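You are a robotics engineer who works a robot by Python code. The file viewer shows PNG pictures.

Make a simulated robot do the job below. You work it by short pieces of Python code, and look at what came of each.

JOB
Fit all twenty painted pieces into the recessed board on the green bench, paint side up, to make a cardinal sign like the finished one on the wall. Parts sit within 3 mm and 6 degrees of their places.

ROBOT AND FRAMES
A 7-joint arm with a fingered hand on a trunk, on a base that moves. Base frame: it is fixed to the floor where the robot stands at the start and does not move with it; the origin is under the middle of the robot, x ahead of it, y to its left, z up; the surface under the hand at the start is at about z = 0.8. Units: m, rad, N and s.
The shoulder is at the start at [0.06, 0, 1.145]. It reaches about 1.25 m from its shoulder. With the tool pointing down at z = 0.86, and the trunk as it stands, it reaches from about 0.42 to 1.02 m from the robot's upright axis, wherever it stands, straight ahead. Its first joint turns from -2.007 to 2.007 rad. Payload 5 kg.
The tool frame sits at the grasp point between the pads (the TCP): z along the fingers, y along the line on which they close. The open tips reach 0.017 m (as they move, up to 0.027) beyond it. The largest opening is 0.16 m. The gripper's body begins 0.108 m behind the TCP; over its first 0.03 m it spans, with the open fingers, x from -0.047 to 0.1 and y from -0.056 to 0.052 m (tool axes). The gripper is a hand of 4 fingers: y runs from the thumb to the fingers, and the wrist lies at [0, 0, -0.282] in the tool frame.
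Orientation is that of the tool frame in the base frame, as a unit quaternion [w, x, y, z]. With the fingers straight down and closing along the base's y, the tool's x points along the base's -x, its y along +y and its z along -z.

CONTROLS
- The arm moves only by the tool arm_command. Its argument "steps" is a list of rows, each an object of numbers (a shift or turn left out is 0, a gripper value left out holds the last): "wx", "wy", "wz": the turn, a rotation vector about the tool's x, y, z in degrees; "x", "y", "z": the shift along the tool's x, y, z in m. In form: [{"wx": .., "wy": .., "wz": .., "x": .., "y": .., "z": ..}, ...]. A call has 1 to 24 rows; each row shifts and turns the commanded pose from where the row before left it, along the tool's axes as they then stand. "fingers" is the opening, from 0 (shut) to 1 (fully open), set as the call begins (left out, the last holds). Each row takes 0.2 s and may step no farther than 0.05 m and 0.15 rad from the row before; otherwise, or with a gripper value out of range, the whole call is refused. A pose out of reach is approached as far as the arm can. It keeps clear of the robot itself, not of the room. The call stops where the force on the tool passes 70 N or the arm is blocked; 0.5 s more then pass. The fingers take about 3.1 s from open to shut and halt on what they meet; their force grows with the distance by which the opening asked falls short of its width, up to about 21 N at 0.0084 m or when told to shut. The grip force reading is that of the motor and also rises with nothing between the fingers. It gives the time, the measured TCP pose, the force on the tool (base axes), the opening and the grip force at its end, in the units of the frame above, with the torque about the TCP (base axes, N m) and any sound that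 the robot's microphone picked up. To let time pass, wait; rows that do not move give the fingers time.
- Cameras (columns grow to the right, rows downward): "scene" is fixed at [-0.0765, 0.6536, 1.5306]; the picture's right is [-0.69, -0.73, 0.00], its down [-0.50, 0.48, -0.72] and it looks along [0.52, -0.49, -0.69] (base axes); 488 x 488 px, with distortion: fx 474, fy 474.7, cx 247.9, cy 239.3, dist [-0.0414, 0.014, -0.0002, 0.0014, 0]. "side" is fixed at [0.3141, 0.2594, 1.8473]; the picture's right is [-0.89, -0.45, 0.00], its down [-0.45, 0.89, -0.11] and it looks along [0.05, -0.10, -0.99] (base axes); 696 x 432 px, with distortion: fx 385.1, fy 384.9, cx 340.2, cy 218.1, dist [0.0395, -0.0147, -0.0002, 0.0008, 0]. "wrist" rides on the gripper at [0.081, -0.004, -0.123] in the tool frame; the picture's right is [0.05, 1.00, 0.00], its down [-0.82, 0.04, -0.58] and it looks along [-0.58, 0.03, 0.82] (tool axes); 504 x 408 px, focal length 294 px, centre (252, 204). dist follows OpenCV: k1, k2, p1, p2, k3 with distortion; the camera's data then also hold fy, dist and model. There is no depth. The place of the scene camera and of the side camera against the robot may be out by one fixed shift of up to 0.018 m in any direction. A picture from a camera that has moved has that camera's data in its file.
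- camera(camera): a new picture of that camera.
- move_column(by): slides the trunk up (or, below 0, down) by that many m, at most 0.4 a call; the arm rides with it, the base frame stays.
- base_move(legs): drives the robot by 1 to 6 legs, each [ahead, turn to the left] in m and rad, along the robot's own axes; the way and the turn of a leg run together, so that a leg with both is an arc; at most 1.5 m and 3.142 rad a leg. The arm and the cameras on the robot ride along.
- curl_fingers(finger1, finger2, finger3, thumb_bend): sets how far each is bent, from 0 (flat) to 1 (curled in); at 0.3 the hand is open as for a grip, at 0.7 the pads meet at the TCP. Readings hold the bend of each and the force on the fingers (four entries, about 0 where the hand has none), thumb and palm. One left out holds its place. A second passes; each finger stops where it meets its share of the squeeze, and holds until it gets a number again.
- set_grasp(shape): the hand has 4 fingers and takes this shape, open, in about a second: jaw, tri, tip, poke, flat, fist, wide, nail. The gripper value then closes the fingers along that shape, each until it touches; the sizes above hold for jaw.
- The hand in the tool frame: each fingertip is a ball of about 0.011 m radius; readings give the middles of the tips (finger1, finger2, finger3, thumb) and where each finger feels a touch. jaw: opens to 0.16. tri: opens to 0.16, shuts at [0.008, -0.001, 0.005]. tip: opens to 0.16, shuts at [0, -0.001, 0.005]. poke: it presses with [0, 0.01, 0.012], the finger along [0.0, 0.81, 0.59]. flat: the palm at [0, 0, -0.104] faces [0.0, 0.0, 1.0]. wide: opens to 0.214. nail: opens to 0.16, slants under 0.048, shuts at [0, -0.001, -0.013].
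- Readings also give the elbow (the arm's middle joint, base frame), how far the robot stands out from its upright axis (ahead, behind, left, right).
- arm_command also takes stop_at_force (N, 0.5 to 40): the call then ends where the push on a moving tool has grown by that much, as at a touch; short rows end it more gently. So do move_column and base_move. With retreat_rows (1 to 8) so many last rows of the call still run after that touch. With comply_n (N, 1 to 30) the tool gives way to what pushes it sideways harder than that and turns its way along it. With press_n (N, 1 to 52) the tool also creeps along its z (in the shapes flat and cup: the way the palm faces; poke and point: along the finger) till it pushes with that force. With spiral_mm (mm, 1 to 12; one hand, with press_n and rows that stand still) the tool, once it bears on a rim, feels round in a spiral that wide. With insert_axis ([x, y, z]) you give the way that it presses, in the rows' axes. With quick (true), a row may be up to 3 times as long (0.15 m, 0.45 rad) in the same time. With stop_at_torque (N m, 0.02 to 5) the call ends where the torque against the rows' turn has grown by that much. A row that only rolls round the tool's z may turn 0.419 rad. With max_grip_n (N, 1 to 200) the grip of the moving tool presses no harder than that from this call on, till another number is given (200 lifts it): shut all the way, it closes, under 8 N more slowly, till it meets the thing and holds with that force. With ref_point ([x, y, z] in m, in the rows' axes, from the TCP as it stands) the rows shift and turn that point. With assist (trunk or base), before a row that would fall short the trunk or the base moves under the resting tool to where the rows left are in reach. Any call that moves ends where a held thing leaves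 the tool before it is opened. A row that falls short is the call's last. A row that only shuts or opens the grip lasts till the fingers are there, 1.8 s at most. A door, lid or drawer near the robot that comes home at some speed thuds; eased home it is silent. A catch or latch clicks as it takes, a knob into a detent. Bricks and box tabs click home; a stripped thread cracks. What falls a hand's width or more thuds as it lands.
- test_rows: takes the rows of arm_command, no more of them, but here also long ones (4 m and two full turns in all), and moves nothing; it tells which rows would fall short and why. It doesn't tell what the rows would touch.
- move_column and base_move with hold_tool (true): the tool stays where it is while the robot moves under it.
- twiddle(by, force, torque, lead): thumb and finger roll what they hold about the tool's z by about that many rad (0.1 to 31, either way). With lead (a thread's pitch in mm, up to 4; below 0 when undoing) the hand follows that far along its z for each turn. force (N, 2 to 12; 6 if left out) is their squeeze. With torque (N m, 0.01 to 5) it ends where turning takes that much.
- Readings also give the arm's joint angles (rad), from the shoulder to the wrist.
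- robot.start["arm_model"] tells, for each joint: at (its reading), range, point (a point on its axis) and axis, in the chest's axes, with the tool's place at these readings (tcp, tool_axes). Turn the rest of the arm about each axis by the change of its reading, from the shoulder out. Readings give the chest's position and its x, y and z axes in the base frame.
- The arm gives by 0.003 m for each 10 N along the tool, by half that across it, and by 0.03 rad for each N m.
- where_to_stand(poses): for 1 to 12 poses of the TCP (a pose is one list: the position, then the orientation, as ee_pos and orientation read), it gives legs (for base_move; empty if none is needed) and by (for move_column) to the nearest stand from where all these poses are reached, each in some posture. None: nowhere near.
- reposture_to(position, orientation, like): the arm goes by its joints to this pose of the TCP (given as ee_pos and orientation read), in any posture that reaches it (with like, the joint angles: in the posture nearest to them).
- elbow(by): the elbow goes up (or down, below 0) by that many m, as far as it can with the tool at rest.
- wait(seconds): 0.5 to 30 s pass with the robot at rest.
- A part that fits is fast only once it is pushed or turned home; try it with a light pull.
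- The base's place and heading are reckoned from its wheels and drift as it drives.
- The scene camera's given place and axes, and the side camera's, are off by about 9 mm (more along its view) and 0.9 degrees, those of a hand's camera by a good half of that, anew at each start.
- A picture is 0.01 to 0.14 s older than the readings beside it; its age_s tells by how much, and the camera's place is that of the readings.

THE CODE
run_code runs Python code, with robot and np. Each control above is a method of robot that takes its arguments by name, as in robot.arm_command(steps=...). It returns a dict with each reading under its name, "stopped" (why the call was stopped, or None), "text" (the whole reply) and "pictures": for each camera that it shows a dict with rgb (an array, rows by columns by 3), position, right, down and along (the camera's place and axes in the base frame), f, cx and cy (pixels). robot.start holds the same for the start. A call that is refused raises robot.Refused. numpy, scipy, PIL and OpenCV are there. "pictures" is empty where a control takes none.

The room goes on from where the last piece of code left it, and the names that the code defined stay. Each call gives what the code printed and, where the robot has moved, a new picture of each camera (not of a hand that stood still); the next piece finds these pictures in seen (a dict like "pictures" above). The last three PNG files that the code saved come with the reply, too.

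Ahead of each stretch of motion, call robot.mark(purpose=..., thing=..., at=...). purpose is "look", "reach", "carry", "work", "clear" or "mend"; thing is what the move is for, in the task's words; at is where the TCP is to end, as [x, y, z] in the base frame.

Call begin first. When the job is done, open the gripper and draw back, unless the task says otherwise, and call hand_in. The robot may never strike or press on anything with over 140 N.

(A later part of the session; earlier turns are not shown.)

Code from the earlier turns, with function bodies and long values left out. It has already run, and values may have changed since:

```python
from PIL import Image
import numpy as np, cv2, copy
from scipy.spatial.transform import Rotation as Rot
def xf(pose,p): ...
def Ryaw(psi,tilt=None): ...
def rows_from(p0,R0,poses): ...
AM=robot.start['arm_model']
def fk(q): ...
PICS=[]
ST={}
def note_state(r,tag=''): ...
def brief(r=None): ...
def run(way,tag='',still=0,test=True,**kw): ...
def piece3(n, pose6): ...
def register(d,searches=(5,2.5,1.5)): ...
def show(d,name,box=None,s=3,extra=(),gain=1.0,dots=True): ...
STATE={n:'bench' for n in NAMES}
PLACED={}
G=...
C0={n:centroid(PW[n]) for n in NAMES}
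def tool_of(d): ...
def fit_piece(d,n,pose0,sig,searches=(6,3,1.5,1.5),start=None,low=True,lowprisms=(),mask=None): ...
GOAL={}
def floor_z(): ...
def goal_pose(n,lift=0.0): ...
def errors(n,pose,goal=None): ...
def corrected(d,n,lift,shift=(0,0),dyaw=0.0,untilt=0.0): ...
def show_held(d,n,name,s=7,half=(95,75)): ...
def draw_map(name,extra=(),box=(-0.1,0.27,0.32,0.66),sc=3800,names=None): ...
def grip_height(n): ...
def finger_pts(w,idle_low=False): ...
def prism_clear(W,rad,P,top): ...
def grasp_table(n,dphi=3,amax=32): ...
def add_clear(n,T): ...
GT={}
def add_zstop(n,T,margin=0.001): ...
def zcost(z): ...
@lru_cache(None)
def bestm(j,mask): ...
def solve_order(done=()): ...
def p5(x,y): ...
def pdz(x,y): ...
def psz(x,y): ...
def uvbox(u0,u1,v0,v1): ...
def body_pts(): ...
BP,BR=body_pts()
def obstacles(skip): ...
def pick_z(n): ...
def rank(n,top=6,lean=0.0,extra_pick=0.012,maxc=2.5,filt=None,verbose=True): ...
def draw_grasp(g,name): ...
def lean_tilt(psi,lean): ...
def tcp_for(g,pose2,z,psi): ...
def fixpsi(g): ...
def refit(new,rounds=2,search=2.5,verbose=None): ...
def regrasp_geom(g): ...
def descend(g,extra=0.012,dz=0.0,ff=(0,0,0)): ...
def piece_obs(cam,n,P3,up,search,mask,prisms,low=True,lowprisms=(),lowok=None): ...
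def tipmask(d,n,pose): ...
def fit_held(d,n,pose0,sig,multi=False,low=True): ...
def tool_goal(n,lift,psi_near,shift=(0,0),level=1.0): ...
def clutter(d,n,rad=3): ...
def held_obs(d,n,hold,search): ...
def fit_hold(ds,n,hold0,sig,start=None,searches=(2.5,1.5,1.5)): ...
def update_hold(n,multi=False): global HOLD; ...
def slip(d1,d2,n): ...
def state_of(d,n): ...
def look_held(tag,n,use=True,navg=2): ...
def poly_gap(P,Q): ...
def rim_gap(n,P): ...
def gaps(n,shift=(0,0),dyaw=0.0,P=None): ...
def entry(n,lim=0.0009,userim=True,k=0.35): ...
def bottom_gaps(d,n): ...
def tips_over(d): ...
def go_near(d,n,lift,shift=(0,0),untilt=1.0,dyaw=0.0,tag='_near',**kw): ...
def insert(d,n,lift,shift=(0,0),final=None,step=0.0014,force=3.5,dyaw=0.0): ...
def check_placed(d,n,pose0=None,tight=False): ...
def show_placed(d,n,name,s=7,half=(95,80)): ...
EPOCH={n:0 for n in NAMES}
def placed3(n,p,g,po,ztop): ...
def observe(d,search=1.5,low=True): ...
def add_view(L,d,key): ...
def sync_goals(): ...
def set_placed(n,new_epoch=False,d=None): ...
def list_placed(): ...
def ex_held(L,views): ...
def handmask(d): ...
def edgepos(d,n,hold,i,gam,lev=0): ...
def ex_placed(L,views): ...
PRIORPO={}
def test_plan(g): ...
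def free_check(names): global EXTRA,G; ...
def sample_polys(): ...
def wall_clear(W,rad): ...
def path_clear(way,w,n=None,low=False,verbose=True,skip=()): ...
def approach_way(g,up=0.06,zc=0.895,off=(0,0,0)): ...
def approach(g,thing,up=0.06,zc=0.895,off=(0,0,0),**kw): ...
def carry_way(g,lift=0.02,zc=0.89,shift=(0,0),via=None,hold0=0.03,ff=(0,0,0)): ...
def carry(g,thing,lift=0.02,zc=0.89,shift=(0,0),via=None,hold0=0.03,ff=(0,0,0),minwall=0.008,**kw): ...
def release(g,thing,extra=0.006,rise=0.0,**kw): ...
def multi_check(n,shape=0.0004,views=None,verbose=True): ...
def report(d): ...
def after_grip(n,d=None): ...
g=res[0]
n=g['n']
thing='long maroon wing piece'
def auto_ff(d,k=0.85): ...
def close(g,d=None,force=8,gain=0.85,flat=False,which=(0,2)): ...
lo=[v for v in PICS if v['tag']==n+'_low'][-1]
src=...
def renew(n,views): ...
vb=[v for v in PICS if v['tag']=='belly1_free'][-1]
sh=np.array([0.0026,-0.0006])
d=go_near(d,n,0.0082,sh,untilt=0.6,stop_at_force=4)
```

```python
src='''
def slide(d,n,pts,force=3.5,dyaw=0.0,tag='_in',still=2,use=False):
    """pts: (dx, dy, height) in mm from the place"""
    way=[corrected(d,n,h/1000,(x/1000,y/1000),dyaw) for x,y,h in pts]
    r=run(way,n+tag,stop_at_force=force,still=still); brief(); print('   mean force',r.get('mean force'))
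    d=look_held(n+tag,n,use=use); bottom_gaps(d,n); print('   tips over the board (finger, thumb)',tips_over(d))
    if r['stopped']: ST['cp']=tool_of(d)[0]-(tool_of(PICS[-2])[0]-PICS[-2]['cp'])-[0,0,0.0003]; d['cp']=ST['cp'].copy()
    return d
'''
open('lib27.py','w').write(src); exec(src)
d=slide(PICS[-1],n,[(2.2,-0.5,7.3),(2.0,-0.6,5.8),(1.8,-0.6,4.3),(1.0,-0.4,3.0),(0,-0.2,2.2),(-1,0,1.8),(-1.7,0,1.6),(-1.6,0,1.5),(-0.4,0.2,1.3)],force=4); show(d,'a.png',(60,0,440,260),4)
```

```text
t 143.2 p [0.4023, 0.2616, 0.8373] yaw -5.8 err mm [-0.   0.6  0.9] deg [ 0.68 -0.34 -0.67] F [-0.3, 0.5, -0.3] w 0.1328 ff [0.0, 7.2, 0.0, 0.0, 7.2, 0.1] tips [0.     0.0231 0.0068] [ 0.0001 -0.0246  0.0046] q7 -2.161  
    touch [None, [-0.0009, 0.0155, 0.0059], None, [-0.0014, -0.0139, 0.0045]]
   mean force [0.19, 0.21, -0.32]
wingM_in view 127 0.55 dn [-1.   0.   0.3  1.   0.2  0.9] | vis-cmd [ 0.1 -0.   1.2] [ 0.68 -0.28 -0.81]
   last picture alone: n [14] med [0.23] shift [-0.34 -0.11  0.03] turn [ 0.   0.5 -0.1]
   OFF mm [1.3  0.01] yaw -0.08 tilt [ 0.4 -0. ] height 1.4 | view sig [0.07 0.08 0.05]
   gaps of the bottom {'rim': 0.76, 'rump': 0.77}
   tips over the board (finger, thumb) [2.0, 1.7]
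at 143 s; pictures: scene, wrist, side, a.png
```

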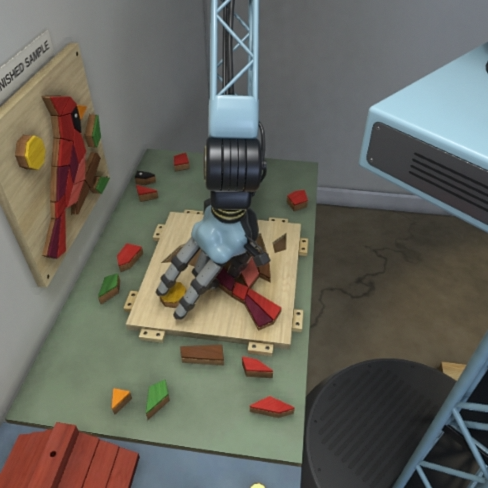

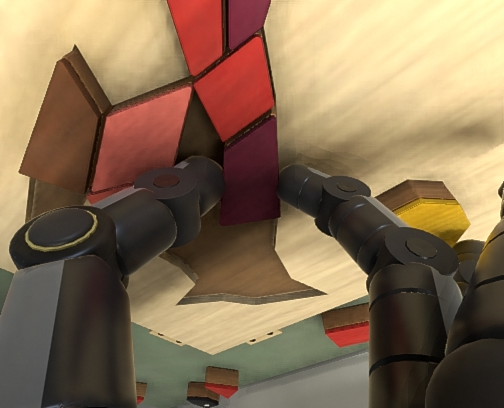

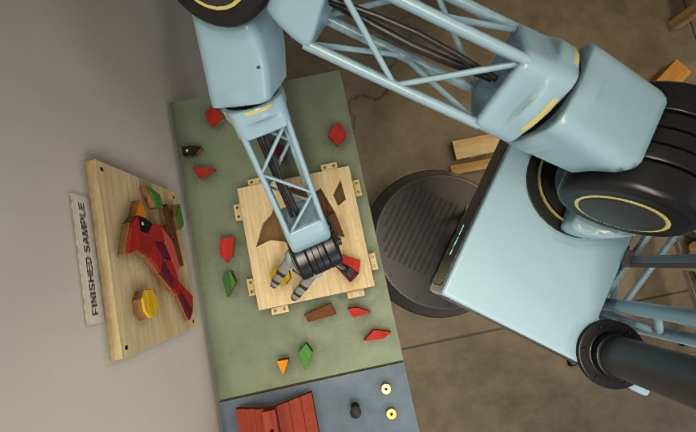

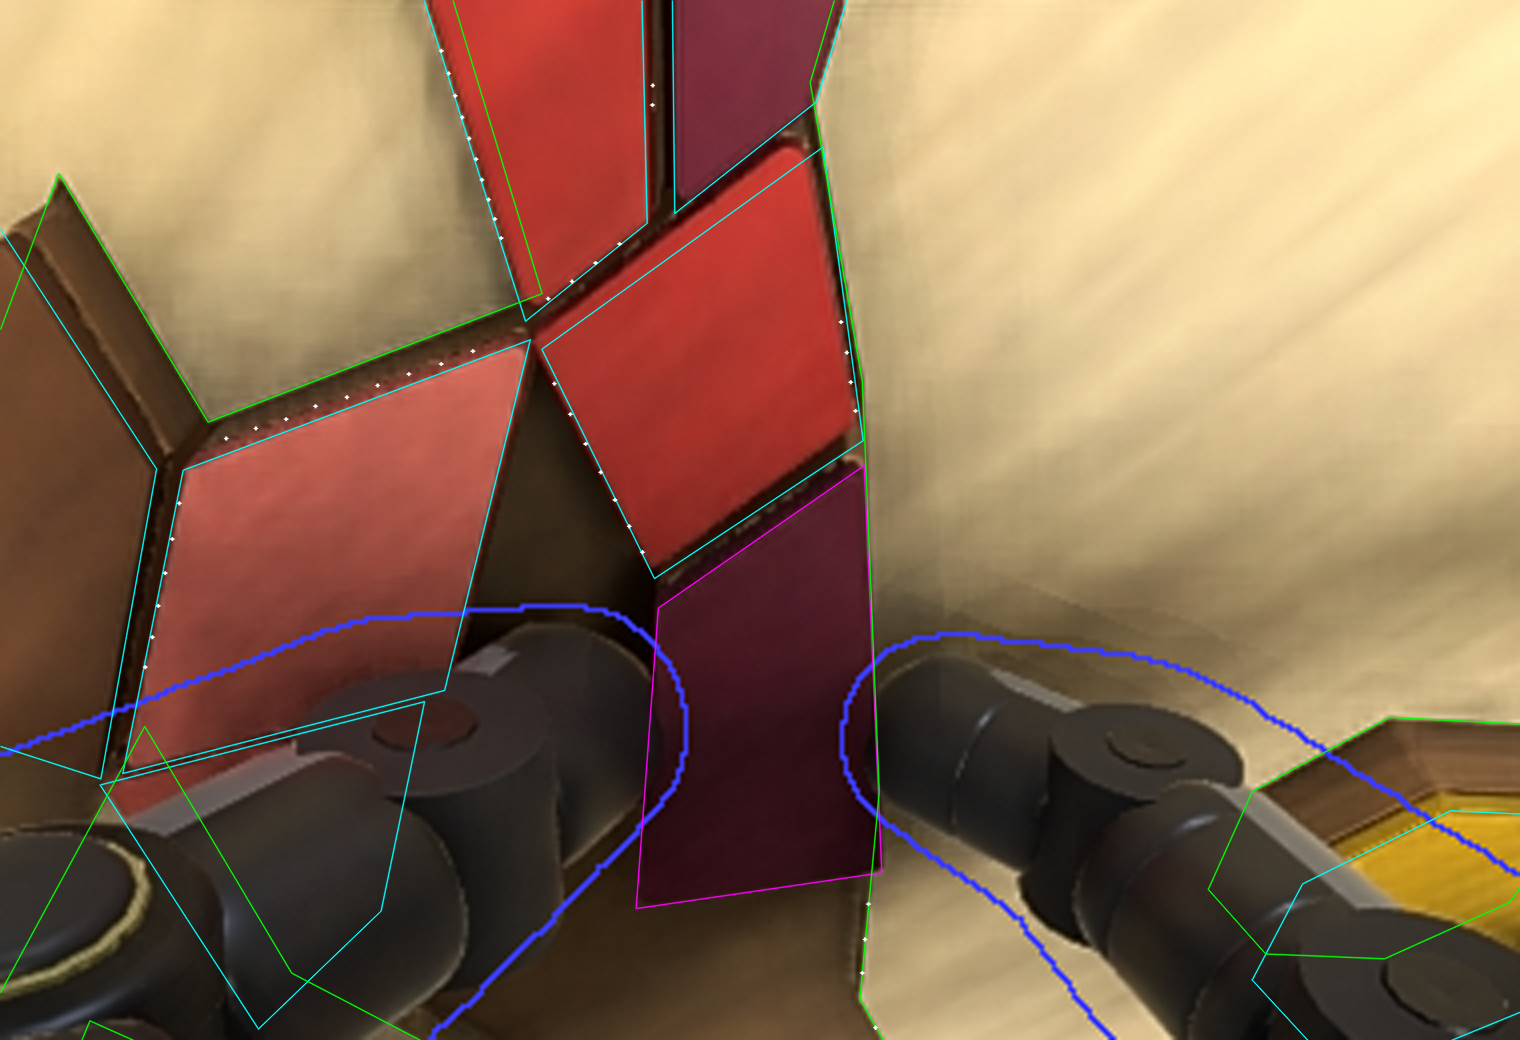

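```python
renew('rump',[d])
d=slide(d,n,[(0.0,0.25,0.7)],force=4,tag='_trim',still=0)
```

```text
free fit: n 25 med 0.43 off [ 0.21 -0.77] yaw -0.32 tilt [-1.3  0.1] height 0.1 sig [0.1 0.  0.3] [0.6 0.8 0.2]
   flat fit: n 25 med 0.61 off [ 0.24 -0.41] yaw -0.27 sig [0.04 0.03]
   gaps {'rim': 0.8, 'tailM': 1.05, 'tailR': 1.67, 'belly2': 0.11}
t 143.8 p [0.402, 0.2613, 0.8362] yaw -5.5 err mm [1.  0.  0.5] deg [ 0.55 -0.22 -0.41] F [0.9, -0.5, 0.7] w 0.1328 ff [0.1, 6.9, 0.0, 0.0, 7.6, 0.0] tips [0.     0.0231 0.0068] [ 0.0001 -0.0246  0.0046] q7 -2.162  
    touch [None, [-0.0005, 0.0154, 0.0057], None, [-0.001, -0.0139, 0.0035]]
   mean force None
wingM_trim view 97 0.34 dn [-1.5 -1.4 -0.6 -0.1 -0.6  1.2] | vis-cmd [0.2 0.1 1.6] [ 0.66 -0.29 -0.44]
   last picture alone: n [16] med [0.24] shift [-0.51 -0.14  0.03] turn [0.1 0.4 0. ]
   OFF mm [0.07 0.31] yaw 0.37 tilt [ 0.4 -0. ] height 1.0 | view sig [0.07 0.09 0.17]
   gaps of the bottom {'rim': 0.24, 'rump': 1.48}
   tips over the board (finger, thumb) [1.6, 1.4]
at 144 s; pictures: scene, wrist, side
```

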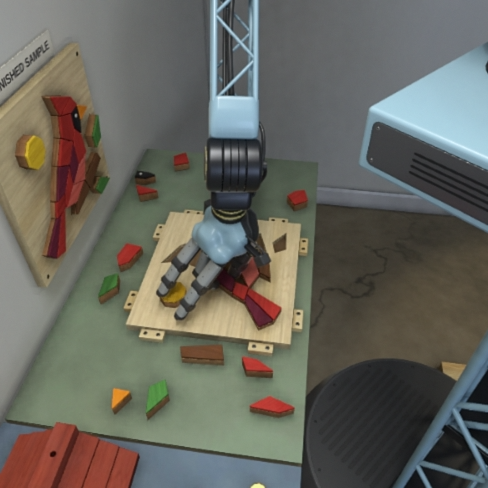

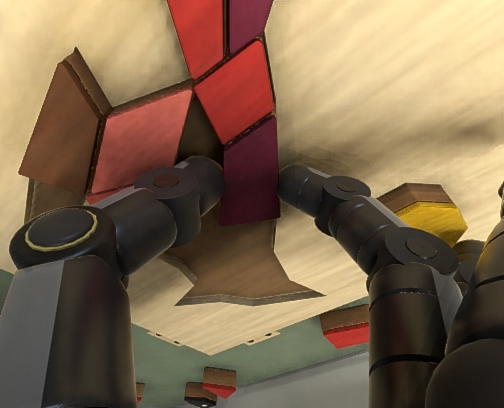

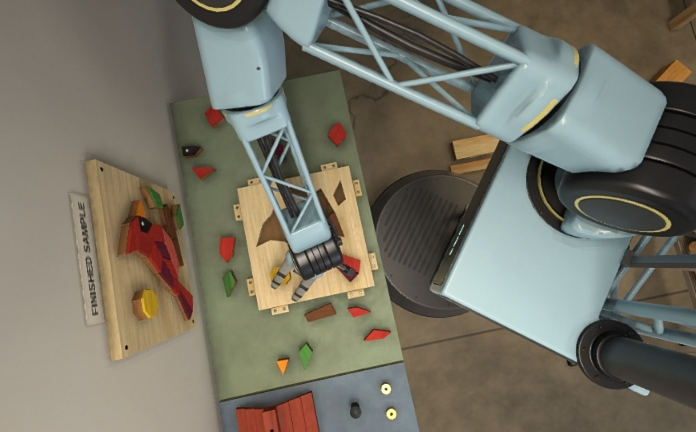

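```python
def hand_gaps(d,w,low=False,names=None):
    p,R=tool_of(d); pts,rad=finger_pts(w,low); W=pts@R.T+p; out={}
    for m,Q,tp in obstacles(None):
        if m in('board','cleat'): continue
        c=prism_clear(W,rad,Q,tp)
        if c.min()<0.006: out[m]=(round(float(c.min()*1000),1),int(c.argmin()))
    return out
for w in (0.026,0.029,0.032,0.035): print(w,hand_gaps(d,w))
p,R=tool_of(d); ex=[]; an=np.linspace(0,6.28,30)
pts,rad=finger_pts(0.026); W=pts@R.T+p
for k in (0,10,11,12,13): ex.append((W[k,:2]+np.sqrt(max(rad[k]**2-max(0,W[k,2]-0.831)**2,0))*np.c_[np.cos(an),np.sin(an)],(0,160,160)))
draw_map('a.png',ex+[(piece3(k,PLACED[k])[:,:2],(0,160,0)) for k in PLACED]+[(piece3(n,d['held'])[:,:2],(255,0,255))],(-0.01,0.15,0.37,0.52),8000)
```

```text
0.026 {'belly2': (0.1, 12), 'belly1': (0.4, 12)}
0.029 {'belly2': (-0.9, 11), 'belly1': (-0.4, 12)}
0.032 {'belly2': (-1.9, 11), 'belly1': (-1.1, 12)}
0.035 {'belly2': (-2.9, 11), 'belly1': (-2.1, 11)}
at 144 s; pictures: a.png
```

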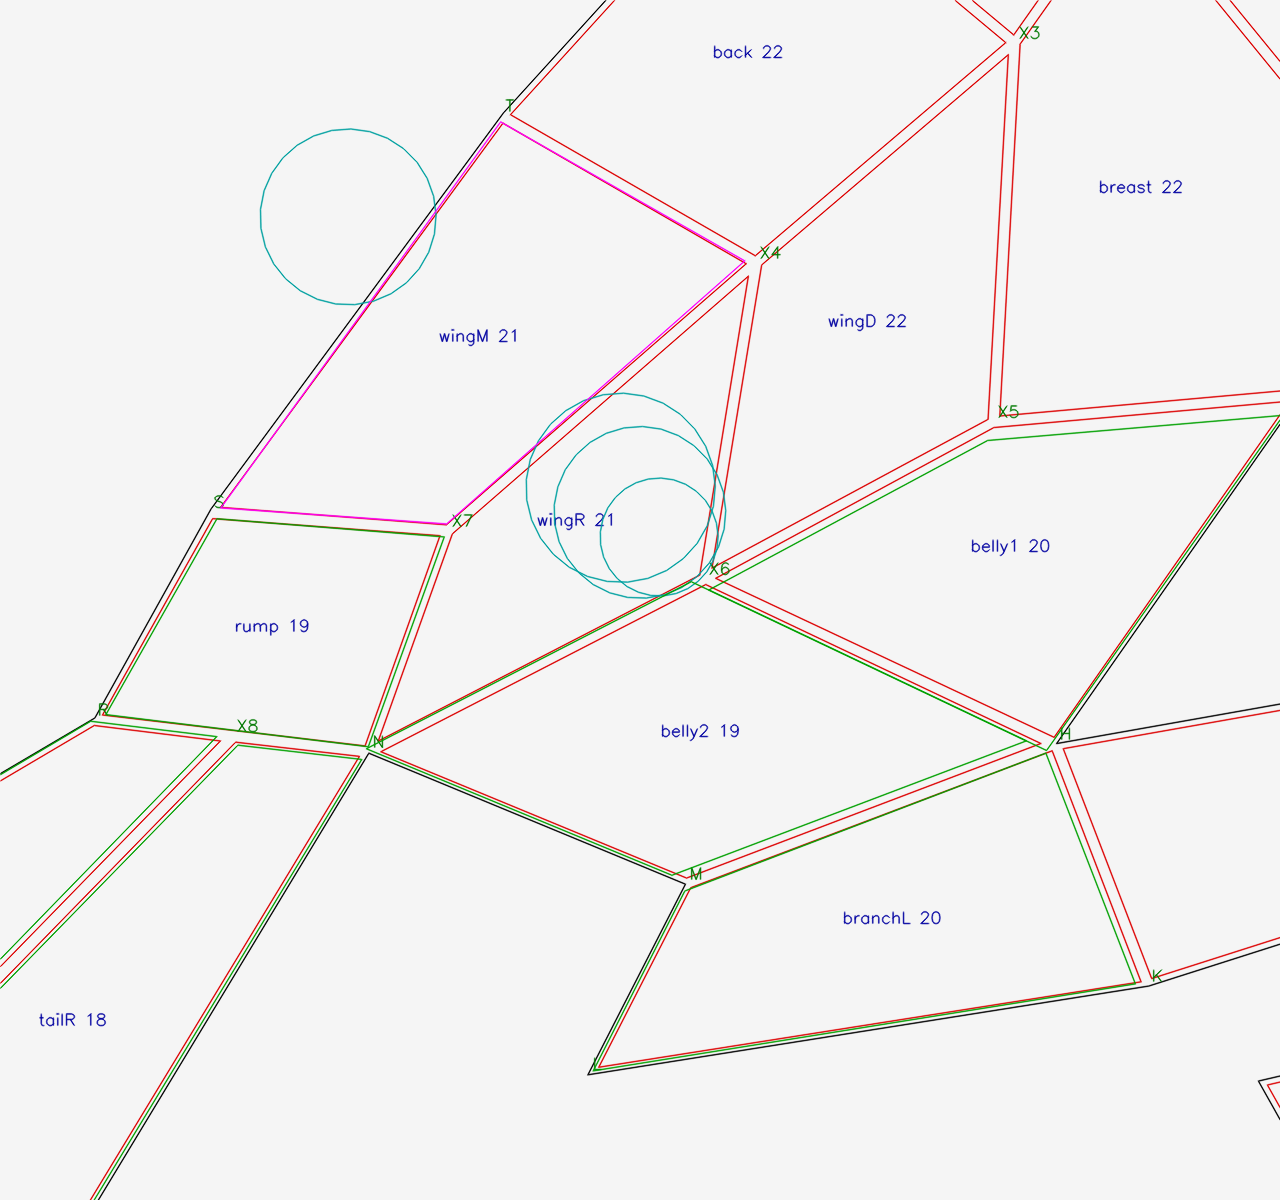

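```python
d=release(g,thing,extra=0.005); show(d,'a.png',(60,0,440,260),4); 
check_placed(d,'belly2') if False else None
ps,o,info=fit_piece(d,'belly2',goal_pose('belly2'),[.002,.002,.00002,.0002,.0002,.04],searches=(4,2.5,1.5,1.5),low=False); print(info['n'],info['med'],errors('belly2',ps))
```

```text
open to 0.0342
t 144.9 p [0.4022, 0.2617, 0.8361] yaw -5.5 err mm [1.2 0.4 0.4] deg [ 0.55 -0.22 -0.41] F [-0.3, 0.6, -0.6] w 0.0337 ff [0.0, 0.1, 0.1, 0.0, 1.1, 0.0] tips [0.0002 0.0266 0.0063] [ 0.     -0.029   0.0039] q7 -2.164  
    touch [None, None, None, [0.004, -0.042, 0.0049]]
   bend [0.06, 0.62, 0.06, 0.61]
wingM_free view 112 0.61 dn [-1.4 -1.3  0.2 -0.4  0.1  0.1] | vis-cmd [0.9 0.5 1.1] [ 0.66 -0.3  -0.34]
   free fit: n 27 med 0.39 off [0.04 0.43] yaw -0.09 tilt [-0.3  1.4] height 0.5 sig [0.2 0.  0.3] [0.4 0.4 0.1]
   flat fit: n 27 med 0.30 off [0.4  0.58] yaw -0.15 sig [0.06 0.03]
   gaps {'rim': 0.2, 'rump': 2.19}
13 0.5442525120970263 (array([ 0.5002, -0.339 ]), np.float64(-1.2914950692237348), array([0., 0.]), np.float64(4.120050534073272e-05))
at 145 s; pictures: scene, wrist, side, a.png
```

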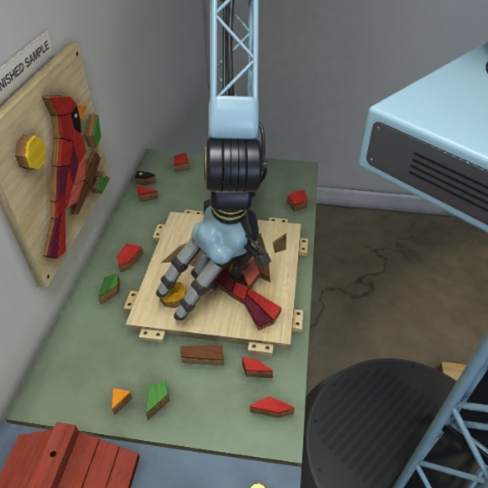

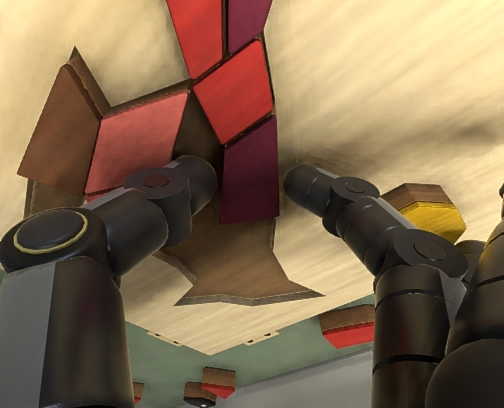

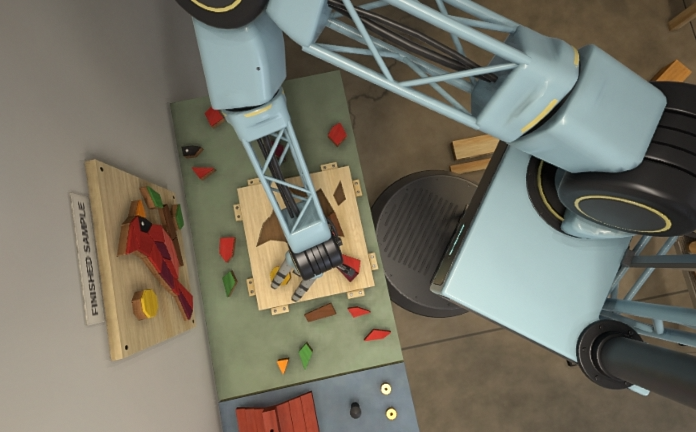

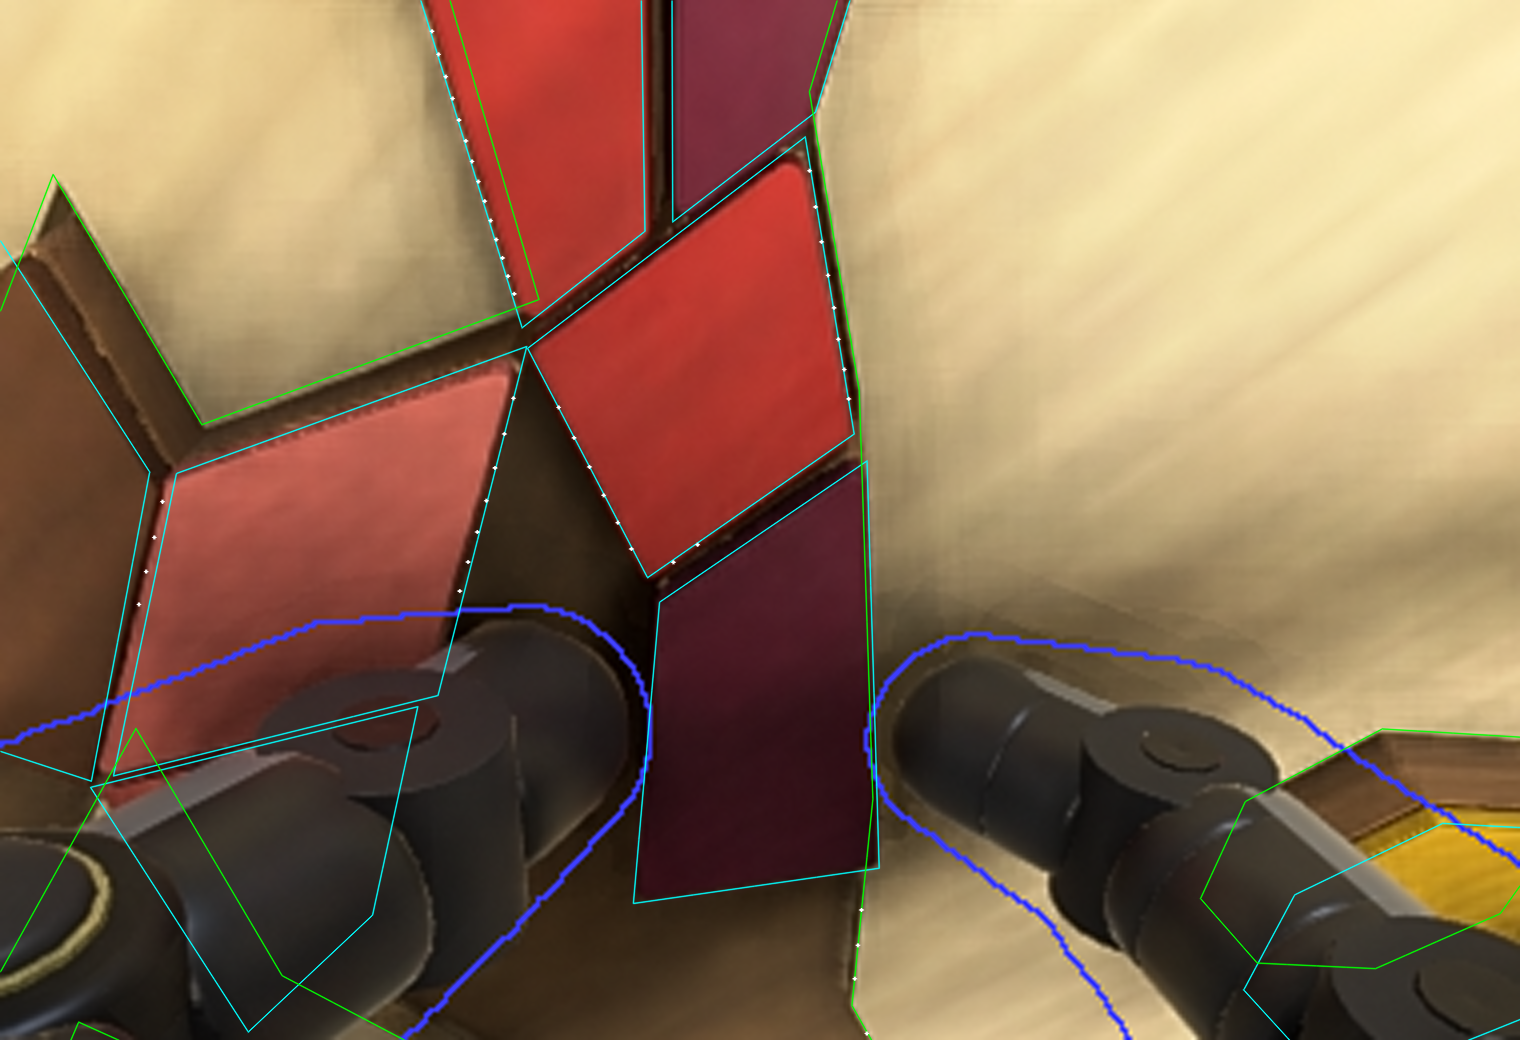

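```python
EPOCH['belly2']+=1; EPOCH['belly1']+=1; register(d,(3,2,1.5)); report(d)
renew('belly2',[d]); check_placed(d,'wingM'); set_placed('wingM',d=d); register(d,(2,1.5)); report(d)
L=refit([d],rounds=2); list_placed()
res=rank('back'); draw_grasp(res[0],'a.png')
```

```text
wingM_free view 147 0.47 dn [-1.4 -1.2 -0.7  0.6 -0.3  0.1] | vis-cmd [0.2 0.5 1.7] [ 0.64 -0.24 -0.36]
   free fit: n 10 med 0.68 off [-0.13  0.09] yaw -1.23 tilt [0.3 0.1] height -0.0 sig [0.8 1.9 1.9] [2.2 2.3 0.7]
   flat fit: n 9 med 0.59 off [-0.18 -0.05] yaw -1.50 sig [0.53 1.93]
   gaps {'rim': 0.51, 'branchL': 0.25, 'tailR': 2.98, 'rump': 1.27, 'belly1': -0.48}
   free fit: n 27 med 0.40 off [-0.6   0.41] yaw -0.12 tilt [-0.3  1.4] height 1.0 sig [0.2 0.  0.3] [0.4 0.4 0.1]
   flat fit: n 27 med 0.41 off [0.23 0.57] yaw -0.24 sig [0.06 0.03]
   gaps {'rim': 0.15, 'rump': 2.06}
wingM_free view 156 0.39 dn [-1.4 -1.3 -0.7  0.5 -0.4  0.1] | vis-cmd [0.2 0.5 1.6] [ 0.64 -0.25 -0.36]
he [ 0.0005  0.0037  0.0033  0.003   0.0037 -0.0011] [0.0001 0.0002 0.0002 0.0004 0.0005 0.0006]
zt [0.8009] zb [0.8174] dep [0.006] tp [0.0046] bias [0.1246]
wingM_free [-1.3 -1.4 -0.6 -0.  -0.3  0. ] 168 0.41
gaps [0.0007] [0.0001] worst shape [(0.9, 'belly1'), (0.9, 'tailM'), (1.0, 'bird'), (1.2, 'crest')]
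   belly2 [-0.13 -0.03] -1.19 {'rim': 0.6, 'branchL': 0.5, 'tailR': 3.0, 'rump': 1.4, 'belly1': 1.2}
   branchL [-0.67  0.37] 0.07 {'rim': 0.3, 'belly2': 0.5, 'belly1': 2.2}
   rump [ 0.24 -0.43] -0.48 {'rim': 0.8, 'tailM': 1.1, 'tailR': 1.7, 'belly2': 1.4, 'wingM': 2.0}
   belly1 [-0. -0.] -0.0 {'rim': 0.7, 'branchL': 2.2, 'belly2': 1.2}
   tailR [-0.18 -0.42] -0.04 {'rim': 0.4, 'tailM': 2.5, 'rump': 1.7, 'belly2': 3.0}
   wingM [0.18 0.5 ] -0.34 {'rim': 0.1, 'rump': 2.0}
   tailM [0.08 0.66] 0.08 {'rim': 0.1, 'tailR': 2.5, 'rump': 1.1}
   sun [-0.12  0.24] 0.01 {'rim': 0.5}
3.53 psi 144 -> -10 a 9 com 0 w 36.8 vd 18 15 zs 0.0 {'pick_wall': 31, 'pick': 50, 'pick_hi': 90, 'pick_lo': 85, 'place_wall': 138, 'place_hi': 4, 'place_lo': -14}
3.54 psi 144 -> -10 a 9 com 1 w 37.0 vd 17 16 zs 0.0 {'pick_wall': 31, 'pick': 50, 'pick_hi': 89, 'pick_lo': 84, 'place_wall': 138, 'place_hi': 4, 'place_lo': -14}
3.55 psi 147 -> -7 a 5 com 0 w 36.7 vd 19 17 zs 0.0 {'pick_wall': 32, 'pick': 48, 'pick_hi': 96, 'pick_lo': 90, 'place_wall': 142, 'place_hi': 3, 'place_lo': -14}
3.56 psi 147 -> -7 a 5 com 1 w 36.9 vd 18 18 zs 0.0 {'pick_wall': 32, 'pick': 47, 'pick_hi': 95, 'pick_lo': 89, 'place_wall': 141, 'place_hi': 3, 'place_lo': -14}
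3.57 psi 144 -> -10 a 9 com 1 w 36.7 vd 19 14 zs 0.0 {'pick_wall': 30, 'pick': 51, 'pick_hi': 91, 'pick_lo': 86, 'place_wall': 139, 'place_hi': 4, 'place_lo': -14}
3.58 psi 150 -> -4 a 8 com 0 w 36.8 vd 21 18 zs 0.0 {'pick_wall': 33, 'pick': 46, 'pick_hi': 102, 'pick_lo': 95, 'place_wall': 145, 'place_hi': 4, 'place_lo': -14}
at 145 s; pictures: a.png
```

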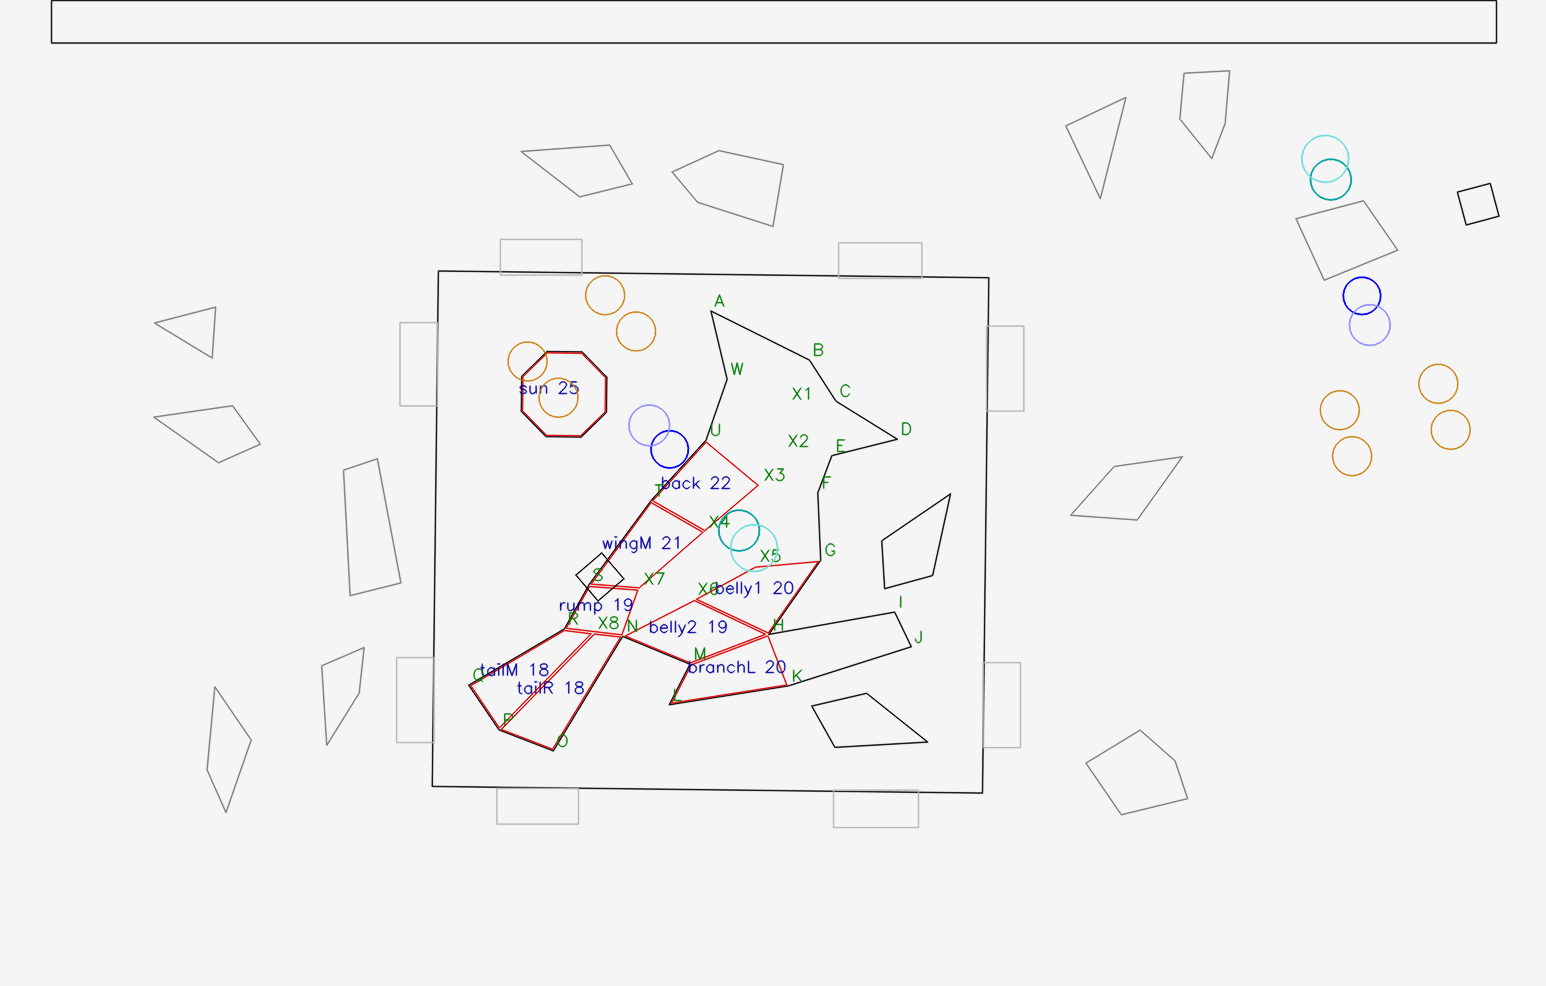

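```python
print(PRIORPO); EPOCH['belly1']-=1; d['epoch']['belly1']=-1; G['pobelly1']=np.array([-0.0018,-0.0004,-0.004]); sync_goals()
res=rank('back',lean=7,top=4); g=res[0]; n=g['n']; test_plan(g); test_plan(dict(g,psi0=g['psi0']-360))
print(ST['r']['joint angles'],ST['r']['joints allow a turn about the tool\'s z of'], AM['range'])
```

```text
{}
3.53 psi 144 -> -10 a 9 com 0 w 36.8 vd 18 15 zs 0.0 {'pick_wall': 33, 'pick': 47, 'pick_hi': 86, 'pick_lo': 84, 'place_wall': 137, 'place_hi': 7, 'place_lo': -11}
3.54 psi 144 -> -10 a 9 com 1 w 37.0 vd 17 16 zs 0.0 {'pick_wall': 33, 'pick': 47, 'pick_hi': 85, 'pick_lo': 83, 'place_wall': 136, 'place_hi': 7, 'place_lo': -11}
3.55 psi 147 -> -7 a 5 com 0 w 36.7 vd 19 17 zs 0.0 {'pick_wall': 34, 'pick': 45, 'pick_hi': 92, 'pick_lo': 89, 'place_wall': 140, 'place_hi': 7, 'place_lo': -11}
3.56 psi 147 -> -7 a 5 com 1 w 36.9 vd 18 18 zs 0.0 {'pick_wall': 34, 'pick': 45, 'pick_hi': 91, 'pick_lo': 88, 'place_wall': 139, 'place_hi': 7, 'place_lo': -11}
would fall short: row 7, 8, 9 (row 7: joint 7 at its end (1 is at the shoulder); short by 0.005 m and 0.035 rad; another posture of the arm reaches the last pose; with assist the robot looks for a place from which the rows are in reach)
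every row is in reach
[-0.009, 1.321, 0.658, 2.271, 0.981, -0.817, -2.164] [2.793, -4.014] [[-1.95477, 1.95477], [-0.31416, 2.70526], [-2.56563, 2.56563], [0.03491, 2.56563], [-2.86234, 2.86234], [-2.00713, 2.00713], [-3.00197, 3.00197]]
at 145 s; pictures: scene, wrist, side
```

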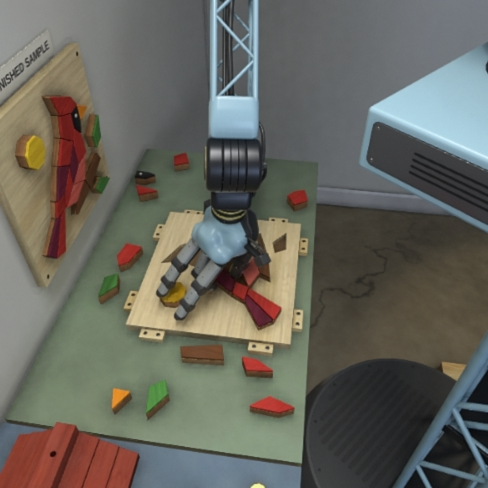

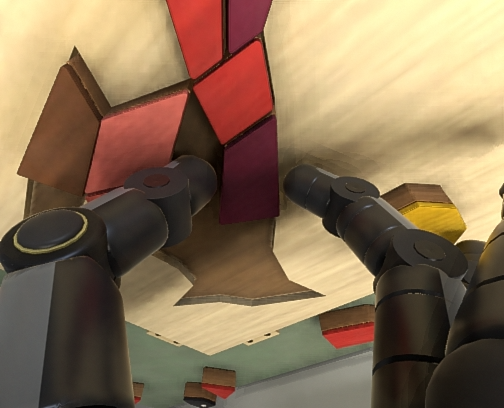

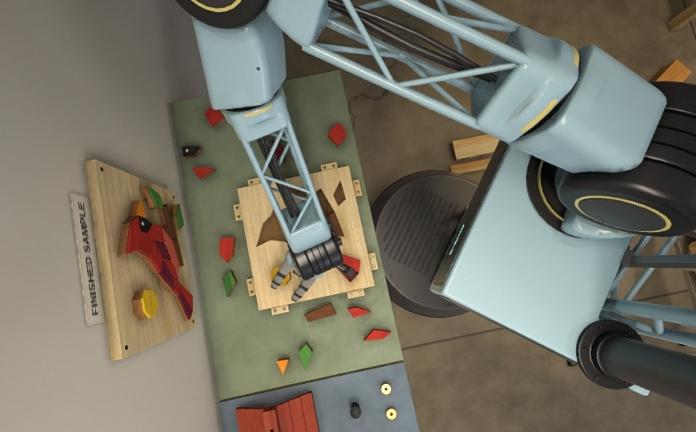

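```python
src='''
def options(n,done,leans=(0,),maxc=3.0,extra_pick=0.011):
    S0=dict(STATE); P0=dict(PLACED); psi=ST['psi']; out=[]
    try:
        for m in done:
            if STATE[m]!='placed': STATE[m]='placed'; PLACED[m]=goal_pose(m)
        T=GT[n]=grasp_table(n); add_clear(n,T); add_zstop(n,T); z=np.full(len(T['phi']),T['z0'],float)
        for m in T['zs']:
            if STATE[m]=='placed': z=np.maximum(z,T['zs'][m])
        c=T['cost']+zcost(z); obs=obstacles(n); piv=np.array([0,0,0.005]); p1=(T['psi']+np.degrees(GOAL[n][2]))%360
        for b in range(0,360,6):
            ii=np.where((p1>=b)&(p1<b+6)&(c<c.min()+maxc))[0]
            if not len(ii): continue
            i=ii[np.argmin(c[ii])]
            for lean in leans:
                Rl=Rot.from_euler('y',lean,degrees=True).as_matrix(); o={}
                for nm,pose2,zt_,ex in (('pick',np.r_[C0[n],0],pick_z(n),extra_pick),('place',GOAL[n],floor_z()+z[i]+grip_height(n)+0.018,0.004)):
                    R=Ryaw(T['psi'][i]+np.degrees(pose2[2])); c3=np.r_[xf(pose2,T['mid'][i]),zt_]; tw=lambda P:((P-piv)@Rl.T+piv)@R.T+c3
                    pts,rad=finger_pts(T['w'][i]+ex); W=tw(pts); Wl=tw(finger_pts(T['w'][i]+ex,True)[0][20:])
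                    o[nm+'_wall']=min(wall_clear(W,rad),wall_clear(tw(BP),BR))
                    if nm=='pick': o['pick']=min(prism_clear(W[:20],rad[:20],P,tp).min() for m,P,tp in obs)
                    o[nm+'_hi']=min(prism_clear(W[20:],rad[20:],P,tp).min() for m,P,tp in obs)
                    o[nm+'_lo']=min(prism_clear(Wl,rad[20:],P,tp).min() for m,P,tp in obs if not(nm=='place' and m=='board'))
                pen=lambda x,m,k:k*max(0,m-x)*1000
                tot=c[i]+abs(lean)*0.02+pen(o['pick'],.005,1)+pen(o['pick_wall'],.012,.5)+pen(o['place_wall'],.012,.5)+pen(o['pick_hi'],.003,1)+pen(o['place_hi'],.003,1)+min(1,pen(o['pick_lo'],.003,.3))+min(1,pen(o['place_lo'],.003,.3))
                out.append(dict(n=n,tot=tot,i=i,psi0=(T['psi'][i]+300)%360-300,psi1=(p1[i]+300)%360-300,zs=z[i],o=o,lean=lean,s=float(T['s'][i]),**{k:T[k][i] for k in('rob','com','w','mid','v1','v2','cost')}))
    finally:
        STATE.update(S0); PLACED.clear(); PLACED.update(P0)
    out.sort(key=lambda r:r['tot']); keep=[]
    for r in out:
        if all(abs((r['psi1']-q['psi1']+180)%360-180)>35 for q in keep): keep.append(r)
    return keep,out
def pg(r): print('   %.2f'%r['tot'],'psi %.0f -> %.0f lean %.0f a %.0f com %.0f w %.1f vd %.0f %.0f zs %.1f'%(r['psi0'],r['psi1'],r['lean'],r['rob'],r['com']*1000,r['w']*1000,r['v1']*1000,r['v2']*1000,r['zs']*1000),{k:int(v*1000) for k,v in r['o'].items()})
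'''
open('lib28.py','w').write(src); exec(src)
order=['back','forehead','crest','breast','cheek','beak','mask','wingR','wingD','branchR','leafT','leafL']
for j,m in enumerate(order):
    keep,_=options(m,order[:j],leans=(-14,-8,0,8,14)); print(m)
    for r in keep[:4]: pg(r)
```

```text
back
   1.00 psi -216 -> -10 lean 0 a 9 com 0 w 36.8 vd 18 15 zs 0.0 {'pick_wall': 31, 'pick': 51, 'pick_hi': 90, 'pick_lo': 85, 'place_wall': 138, 'place_hi': 4, 'place_lo': -14}
   17.93 psi -24 -> -178 lean 0 a 17 com 0 w 37.4 vd 20 23 zs 0.0 {'pick_wall': -20, 'pick': 40, 'pick_hi': 5, 'pick_lo': -11, 'place_wall': 170, 'place_hi': 22, 'place_lo': 5}
forehead
   4.21 psi -12 -> -92 lean 0 a 20 com 2 w 26.5 vd 3 6 zs 0.0 {'pick_wall': 70, 'pick': 2, 'pick_hi': 12, 'pick_lo': 27, 'place_wall': 78, 'place_hi': 24, 'place_lo': 9}
   6.50 psi -192 -> -272 lean 14 a 20 com 2 w 26.5 vd 6 3 zs 0.0 {'pick_wall': 122, 'pick': 2, 'pick_hi': 21, 'pick_lo': 1, 'place_wall': 80, 'place_hi': 7, 'place_lo': -1}
   7.07 psi 24 -> -56 lean 8 a 20 com 2 w 19.8 vd 12 2 zs 0.0 {'pick_wall': 83, 'pick': 0, 'pick_hi': 45, 'pick_lo': 16, 'place_wall': 63, 'place_hi': 21, 'place_lo': 2}
   9.89 psi -156 -> -236 lean 8 a 20 com 2 w 19.8 vd 2 12 zs 0.0 {'pick_wall': 144, 'pick': -1, 'pick_hi': 4, 'pick_lo': -14, 'place_wall': 117, 'place_hi': 4, 'place_lo': -2}
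crest
   10.66 psi 33 -> -249 lean -14 a 12 com 7 w 30.5 vd 0 20 zs 0.0 {'pick_wall': 4, 'pick': 7, 'pick_hi': 38, 'pick_lo': 34, 'place_wall': 106, 'place_hi': 1, 'place_lo': -2}
   18.29 psi -180 -> -102 lean 14 a 26 com 0 w 27.0 vd 28 5 zs 0.0 {'pick_wall': -14, 'pick': 24, 'pick_hi': 52, 'pick_lo': 23, 'place_wall': 70, 'place_hi': 16, 'place_lo': 0}
breast
   18.22 psi -240 -> 45 lean 8 a 12 com 7 w 35.2 vd 18 19 zs 3.9 {'pick_wall': -6, 'pick': 2, 'pick_hi': 0, 'pick_lo': -17, 'place_wall': 172, 'place_hi': 16, 'place_lo': -1}
   34.00 psi -60 -> -135 lean 14 a 12 com 5 w 35.0 vd 17 20 zs 4.4 {'pick_wall': -52, 'pick': 5, 'pick_hi': 109, 'pick_lo': 88, 'place_wall': 208, 'place_hi': 21, 'place_lo': 36}
cheek
   0.00 psi -99 -> -153 lean 0 a 8 com 0 w 42.2 vd 8 11 zs 0.0 {'pick_wall': 314, 'pick': 45, 'pick_hi': 74, 'pick_lo': 69, 'place_wall': 119, 'place_hi': 22, 'place_lo': 31}
   1.00 psi -279 -> 27 lean 0 a 8 com 0 w 42.2 vd 11 8 zs 0.0 {'pick_wall': 362, 'pick': 46, 'pick_hi': 31, 'pick_lo': 20, 'place_wall': 162, 'place_hi': 4, 'place_lo': -6}
beak
   5.09 psi -60 -> -240 lean -14 a 24 com 0 w 18.4 vd 11 14 zs 0.0 {'pick_wall': 20, 'pick': 4, 'pick_hi': 126, 'pick_lo': 108, 'place_wall': 150, 'place_hi': 15, 'place_lo': -2}
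   10.04 psi -240 -> -60 lean 0 a 24 com 0 w 18.4 vd 14 11 zs 0.0 {'pick_wall': 16, 'pick': -1, 'pick_hi': 36, 'pick_lo': 9, 'place_wall': 90, 'place_hi': 28, 'place_lo': 7}
   15.03 psi 30 -> -150 lean 8 a 11 com 1 w 35.5 vd 0 14 zs 1.1 {'pick_wall': -11, 'pick': 28, 'pick_hi': 97, 'pick_lo': 78, 'place_wall': 139, 'place_hi': 15, 'place_lo': 13}
   18.41 psi -150 -> 30 lean 0 a 11 com 1 w 35.5 vd 14 0 zs 5.4 {'pick_wall': -14, 'pick': 29, 'pick_hi': 16, 'pick_lo': 18, 'place_wall': 169, 'place_hi': 21, 'place_lo': -6}
mask
   10.53 psi 42 -> 42 lean -14 a 14 com 0 w 27.2 vd 5 12 zs 14.0 {'pick_wall': 10, 'pick': 105, 'pick_hi': 49, 'pick_lo': 61, 'place_wall': 206, 'place_hi': 21, 'place_lo': -3}
   29.31 psi -156 -> -156 lean 14 a 11 com 9 w 26.5 vd 2 3 zs 12.7 {'pick_wall': -28, 'pick': 108, 'pick_hi': 157, 'pick_lo': 153, 'place_wall': 166, 'place_hi': 28, 'place_lo': 33}
   60.12 psi -93 -> -93 lean 14 a 12 com 3 w 41.1 vd 0 4 zs 12.7 {'pick_wall': -87, 'pick': 101, 'pick_hi': 262, 'pick_lo': 247, 'place_wall': 107, 'place_hi': 27, 'place_lo': 18}
wingR
   7.03 psi -153 -> -197 lean 14 a 7 com 0 w 22.2 vd 8 14 zs 12.4 {'pick_wall': 105, 'pick': 48, 'pick_hi': 17, 'pick_lo': 2, 'place_wall': 259, 'place_hi': 26, 'place_lo': 12}
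   7.81 psi 27 -> -17 lean 0 a 7 com 0 w 22.2 vd 14 8 zs 13.7 {'pick_wall': 39, 'pick': 50, 'pick_hi': 142, 'pick_lo': 134, 'place_wall': 192, 'place_hi': 16, 'place_lo': 2}
   10.41 psi -102 -> -146 lean 0 a 21 com 3 w 31.8 vd 4 3 zs 13.0 {'pick_wall': 105, 'pick': 51, 'pick_hi': 8, 'pick_lo': -2, 'place_wall': 214, 'place_hi': 34, 'place_lo': 3}
wingD
   6.63 psi -228 -> -196 lean 0 a 8 com 0 w 32.0 vd 5 7 zs 12.3 {'pick_wall': 179, 'pick': 47, 'pick_hi': 35, 'pick_lo': 26, 'place_wall': 222, 'place_hi': 34, 'place_lo': 9}
   7.72 psi -48 -> -16 lean 8 a 8 com 0 w 32.0 vd 7 5 zs 13.6 {'pick_wall': 128, 'pick': 48, 'pick_hi': 36, 'pick_lo': 16, 'place_wall': 167, 'place_hi': 20, 'place_lo': 4}
   7.98 psi 0 -> 32 lean 0 a 4 com 0 w 30.0 vd 6 10 zs 12.9 {'pick_wall': 150, 'pick': 21, 'pick_hi': 12, 'pick_lo': -6, 'place_wall': 234, 'place_hi': 24, 'place_lo': 11}
   8.02 psi -180 -> -148 lean 0 a 4 com 0 w 30.0 vd 10 6 zs 14.0 {'pick_wall': 171, 'pick': 27, 'pick_hi': 124, 'pick_lo': 109, 'place_wall': 186, 'place_hi': 36, 'place_lo': 32}
branchR
   8.29 psi 48 -> -35 lean 0 a 8 com 0 w 25.8 vd 36 34 zs 3.1 {'pick_wall': 48, 'pick': -2, 'pick_hi': 35, 'pick_lo': 16, 'place_wall': 216, 'place_hi': 6, 'place_lo': -10}
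   12.39 psi -135 -> -218 lean 0 a 5 com 0 w 25.8 vd 33 37 zs 0.6 {'pick_wall': 101, 'pick': -4, 'pick_hi': 0, 'pick_lo': -8, 'place_wall': 272, 'place_hi': 26, 'place_lo': 6}
leafT
   1.62 psi -279 -> -100 lean -14 a 12 com 3 w 34.0 vd 8 3 zs 0.0 {'pick_wall': 12, 'pick': 5, 'pick_hi': 4, 'pick_lo': -13, 'place_wall': 267, 'place_hi': 15, 'place_lo': 15}
   21.58 psi -108 -> -289 lean 14 a 24 com 0 w 35.6 vd 4 15 zs 0.0 {'pick_wall': -24, 'pick': 11, 'pick_hi': 75, 'pick_lo': 73, 'place_wall': 261, 'place_hi': 15, 'place_lo': 24}
   41.86 psi -69 -> -250 lean 14 a 23 com 0 w 27.3 vd 12 4 zs 0.0 {'pick_wall': -62, 'pick': 3, 'pick_hi': 139, 'pick_lo': 123, 'place_wall': 311, 'place_hi': 56, 'place_lo': 33}
leafL
   0.17 psi -36 -> -147 lean 8 a 10 com 1 w 31.4 vd 14 2 zs 0.0 {'pick_wall': 12, 'pick': 98, 'pick_hi': 106, 'pick_lo': 96, 'place_wall': 208, 'place_hi': 55, 'place_lo': 30}
   0.30 psi -93 -> -204 lean 0 a 14 com 1 w 31.1 vd 3 13 zs 0.0 {'pick_wall': 42, 'pick': 63, 'pick_hi': 16, 'pick_lo': 8, 'place_wall': 224, 'place_hi': 19, 'place_lo': 3}
   1.00 psi -276 -> -27 lean 0 a 10 com 0 w 31.3 vd 15 3 zs 0.0 {'pick_wall': 22, 'pick': 64, 'pick_hi': 158, 'pick_lo': 146, 'place_wall': 164, 'place_hi': 4, 'place_lo': -13}
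   1.01 psi -216 -> 33 lean 0 a 10 com 1 w 31.4 vd 2 14 zs 0.0 {'pick_wall': 48, 'pick': 99, 'pick_hi': 43, 'pick_lo': 57, 'place_wall': 238, 'place_hi': 6, 'place_lo': -11}
at 145 s; pictures: none, as the robot has not moved
```

```python
keep,al=options('forehead',[],leans=(0,),extra_pick=0.009)
for r in al[:6]: pg(r)
g=keep[0]; n=g['n']; draw_grasp(g,'a.png'); test_plan(g)
im=Image.open('a.png'); im.crop((100,230,1050,900)).resize((1520,1072),Image.LANCZOS).save('a.png')
```

```text
3.68 psi -12 -> -92 lean 0 a 20 com 2 w 26.5 vd 3 6 zs 0.0 {'pick_wall': 70, 'pick': 3, 'pick_hi': 12, 'pick_lo': 27, 'place_wall': 78, 'place_hi': 24, 'place_lo': 9}
   4.68 psi -9 -> -89 lean 0 a 20 com 3 w 26.0 vd 2 3 zs 0.0 {'pick_wall': 71, 'pick': 2, 'pick_hi': 11, 'pick_lo': 32, 'place_wall': 75, 'place_hi': 26, 'place_lo': 9}
   5.50 psi -192 -> -272 lean 0 a 20 com 2 w 26.5 vd 6 3 zs 0.0 {'pick_wall': 125, 'pick': 2, 'pick_hi': 15, 'pick_lo': -6, 'place_wall': 133, 'place_hi': 10, 'place_lo': 3}
   6.69 psi 39 -> -41 lean 0 a 7 com 0 w 21.4 vd 14 3 zs 0.0 {'pick_wall': 88, 'pick': -1, 'pick_hi': 37, 'pick_lo': 7, 'place_wall': 63, 'place_hi': 17, 'place_lo': 5}
   6.88 psi 36 -> -44 lean 0 a 8 com 1 w 21.6 vd 12 3 zs 0.0 {'pick_wall': 88, 'pick': -1, 'pick_hi': 38, 'pick_lo': 10, 'place_wall': 63, 'place_hi': 17, 'place_lo': 2}
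   7.08 psi 24 -> -56 lean 0 a 20 com 2 w 19.8 vd 12 2 zs 0.0 {'pick_wall': 85, 'pick': 0, 'pick_hi': 43, 'pick_lo': 16, 'place_wall': 63, 'place_hi': 17, 'place_lo': -1}
every row is in reach
at 145 s; pictures: scene, wrist, side, a.png
```

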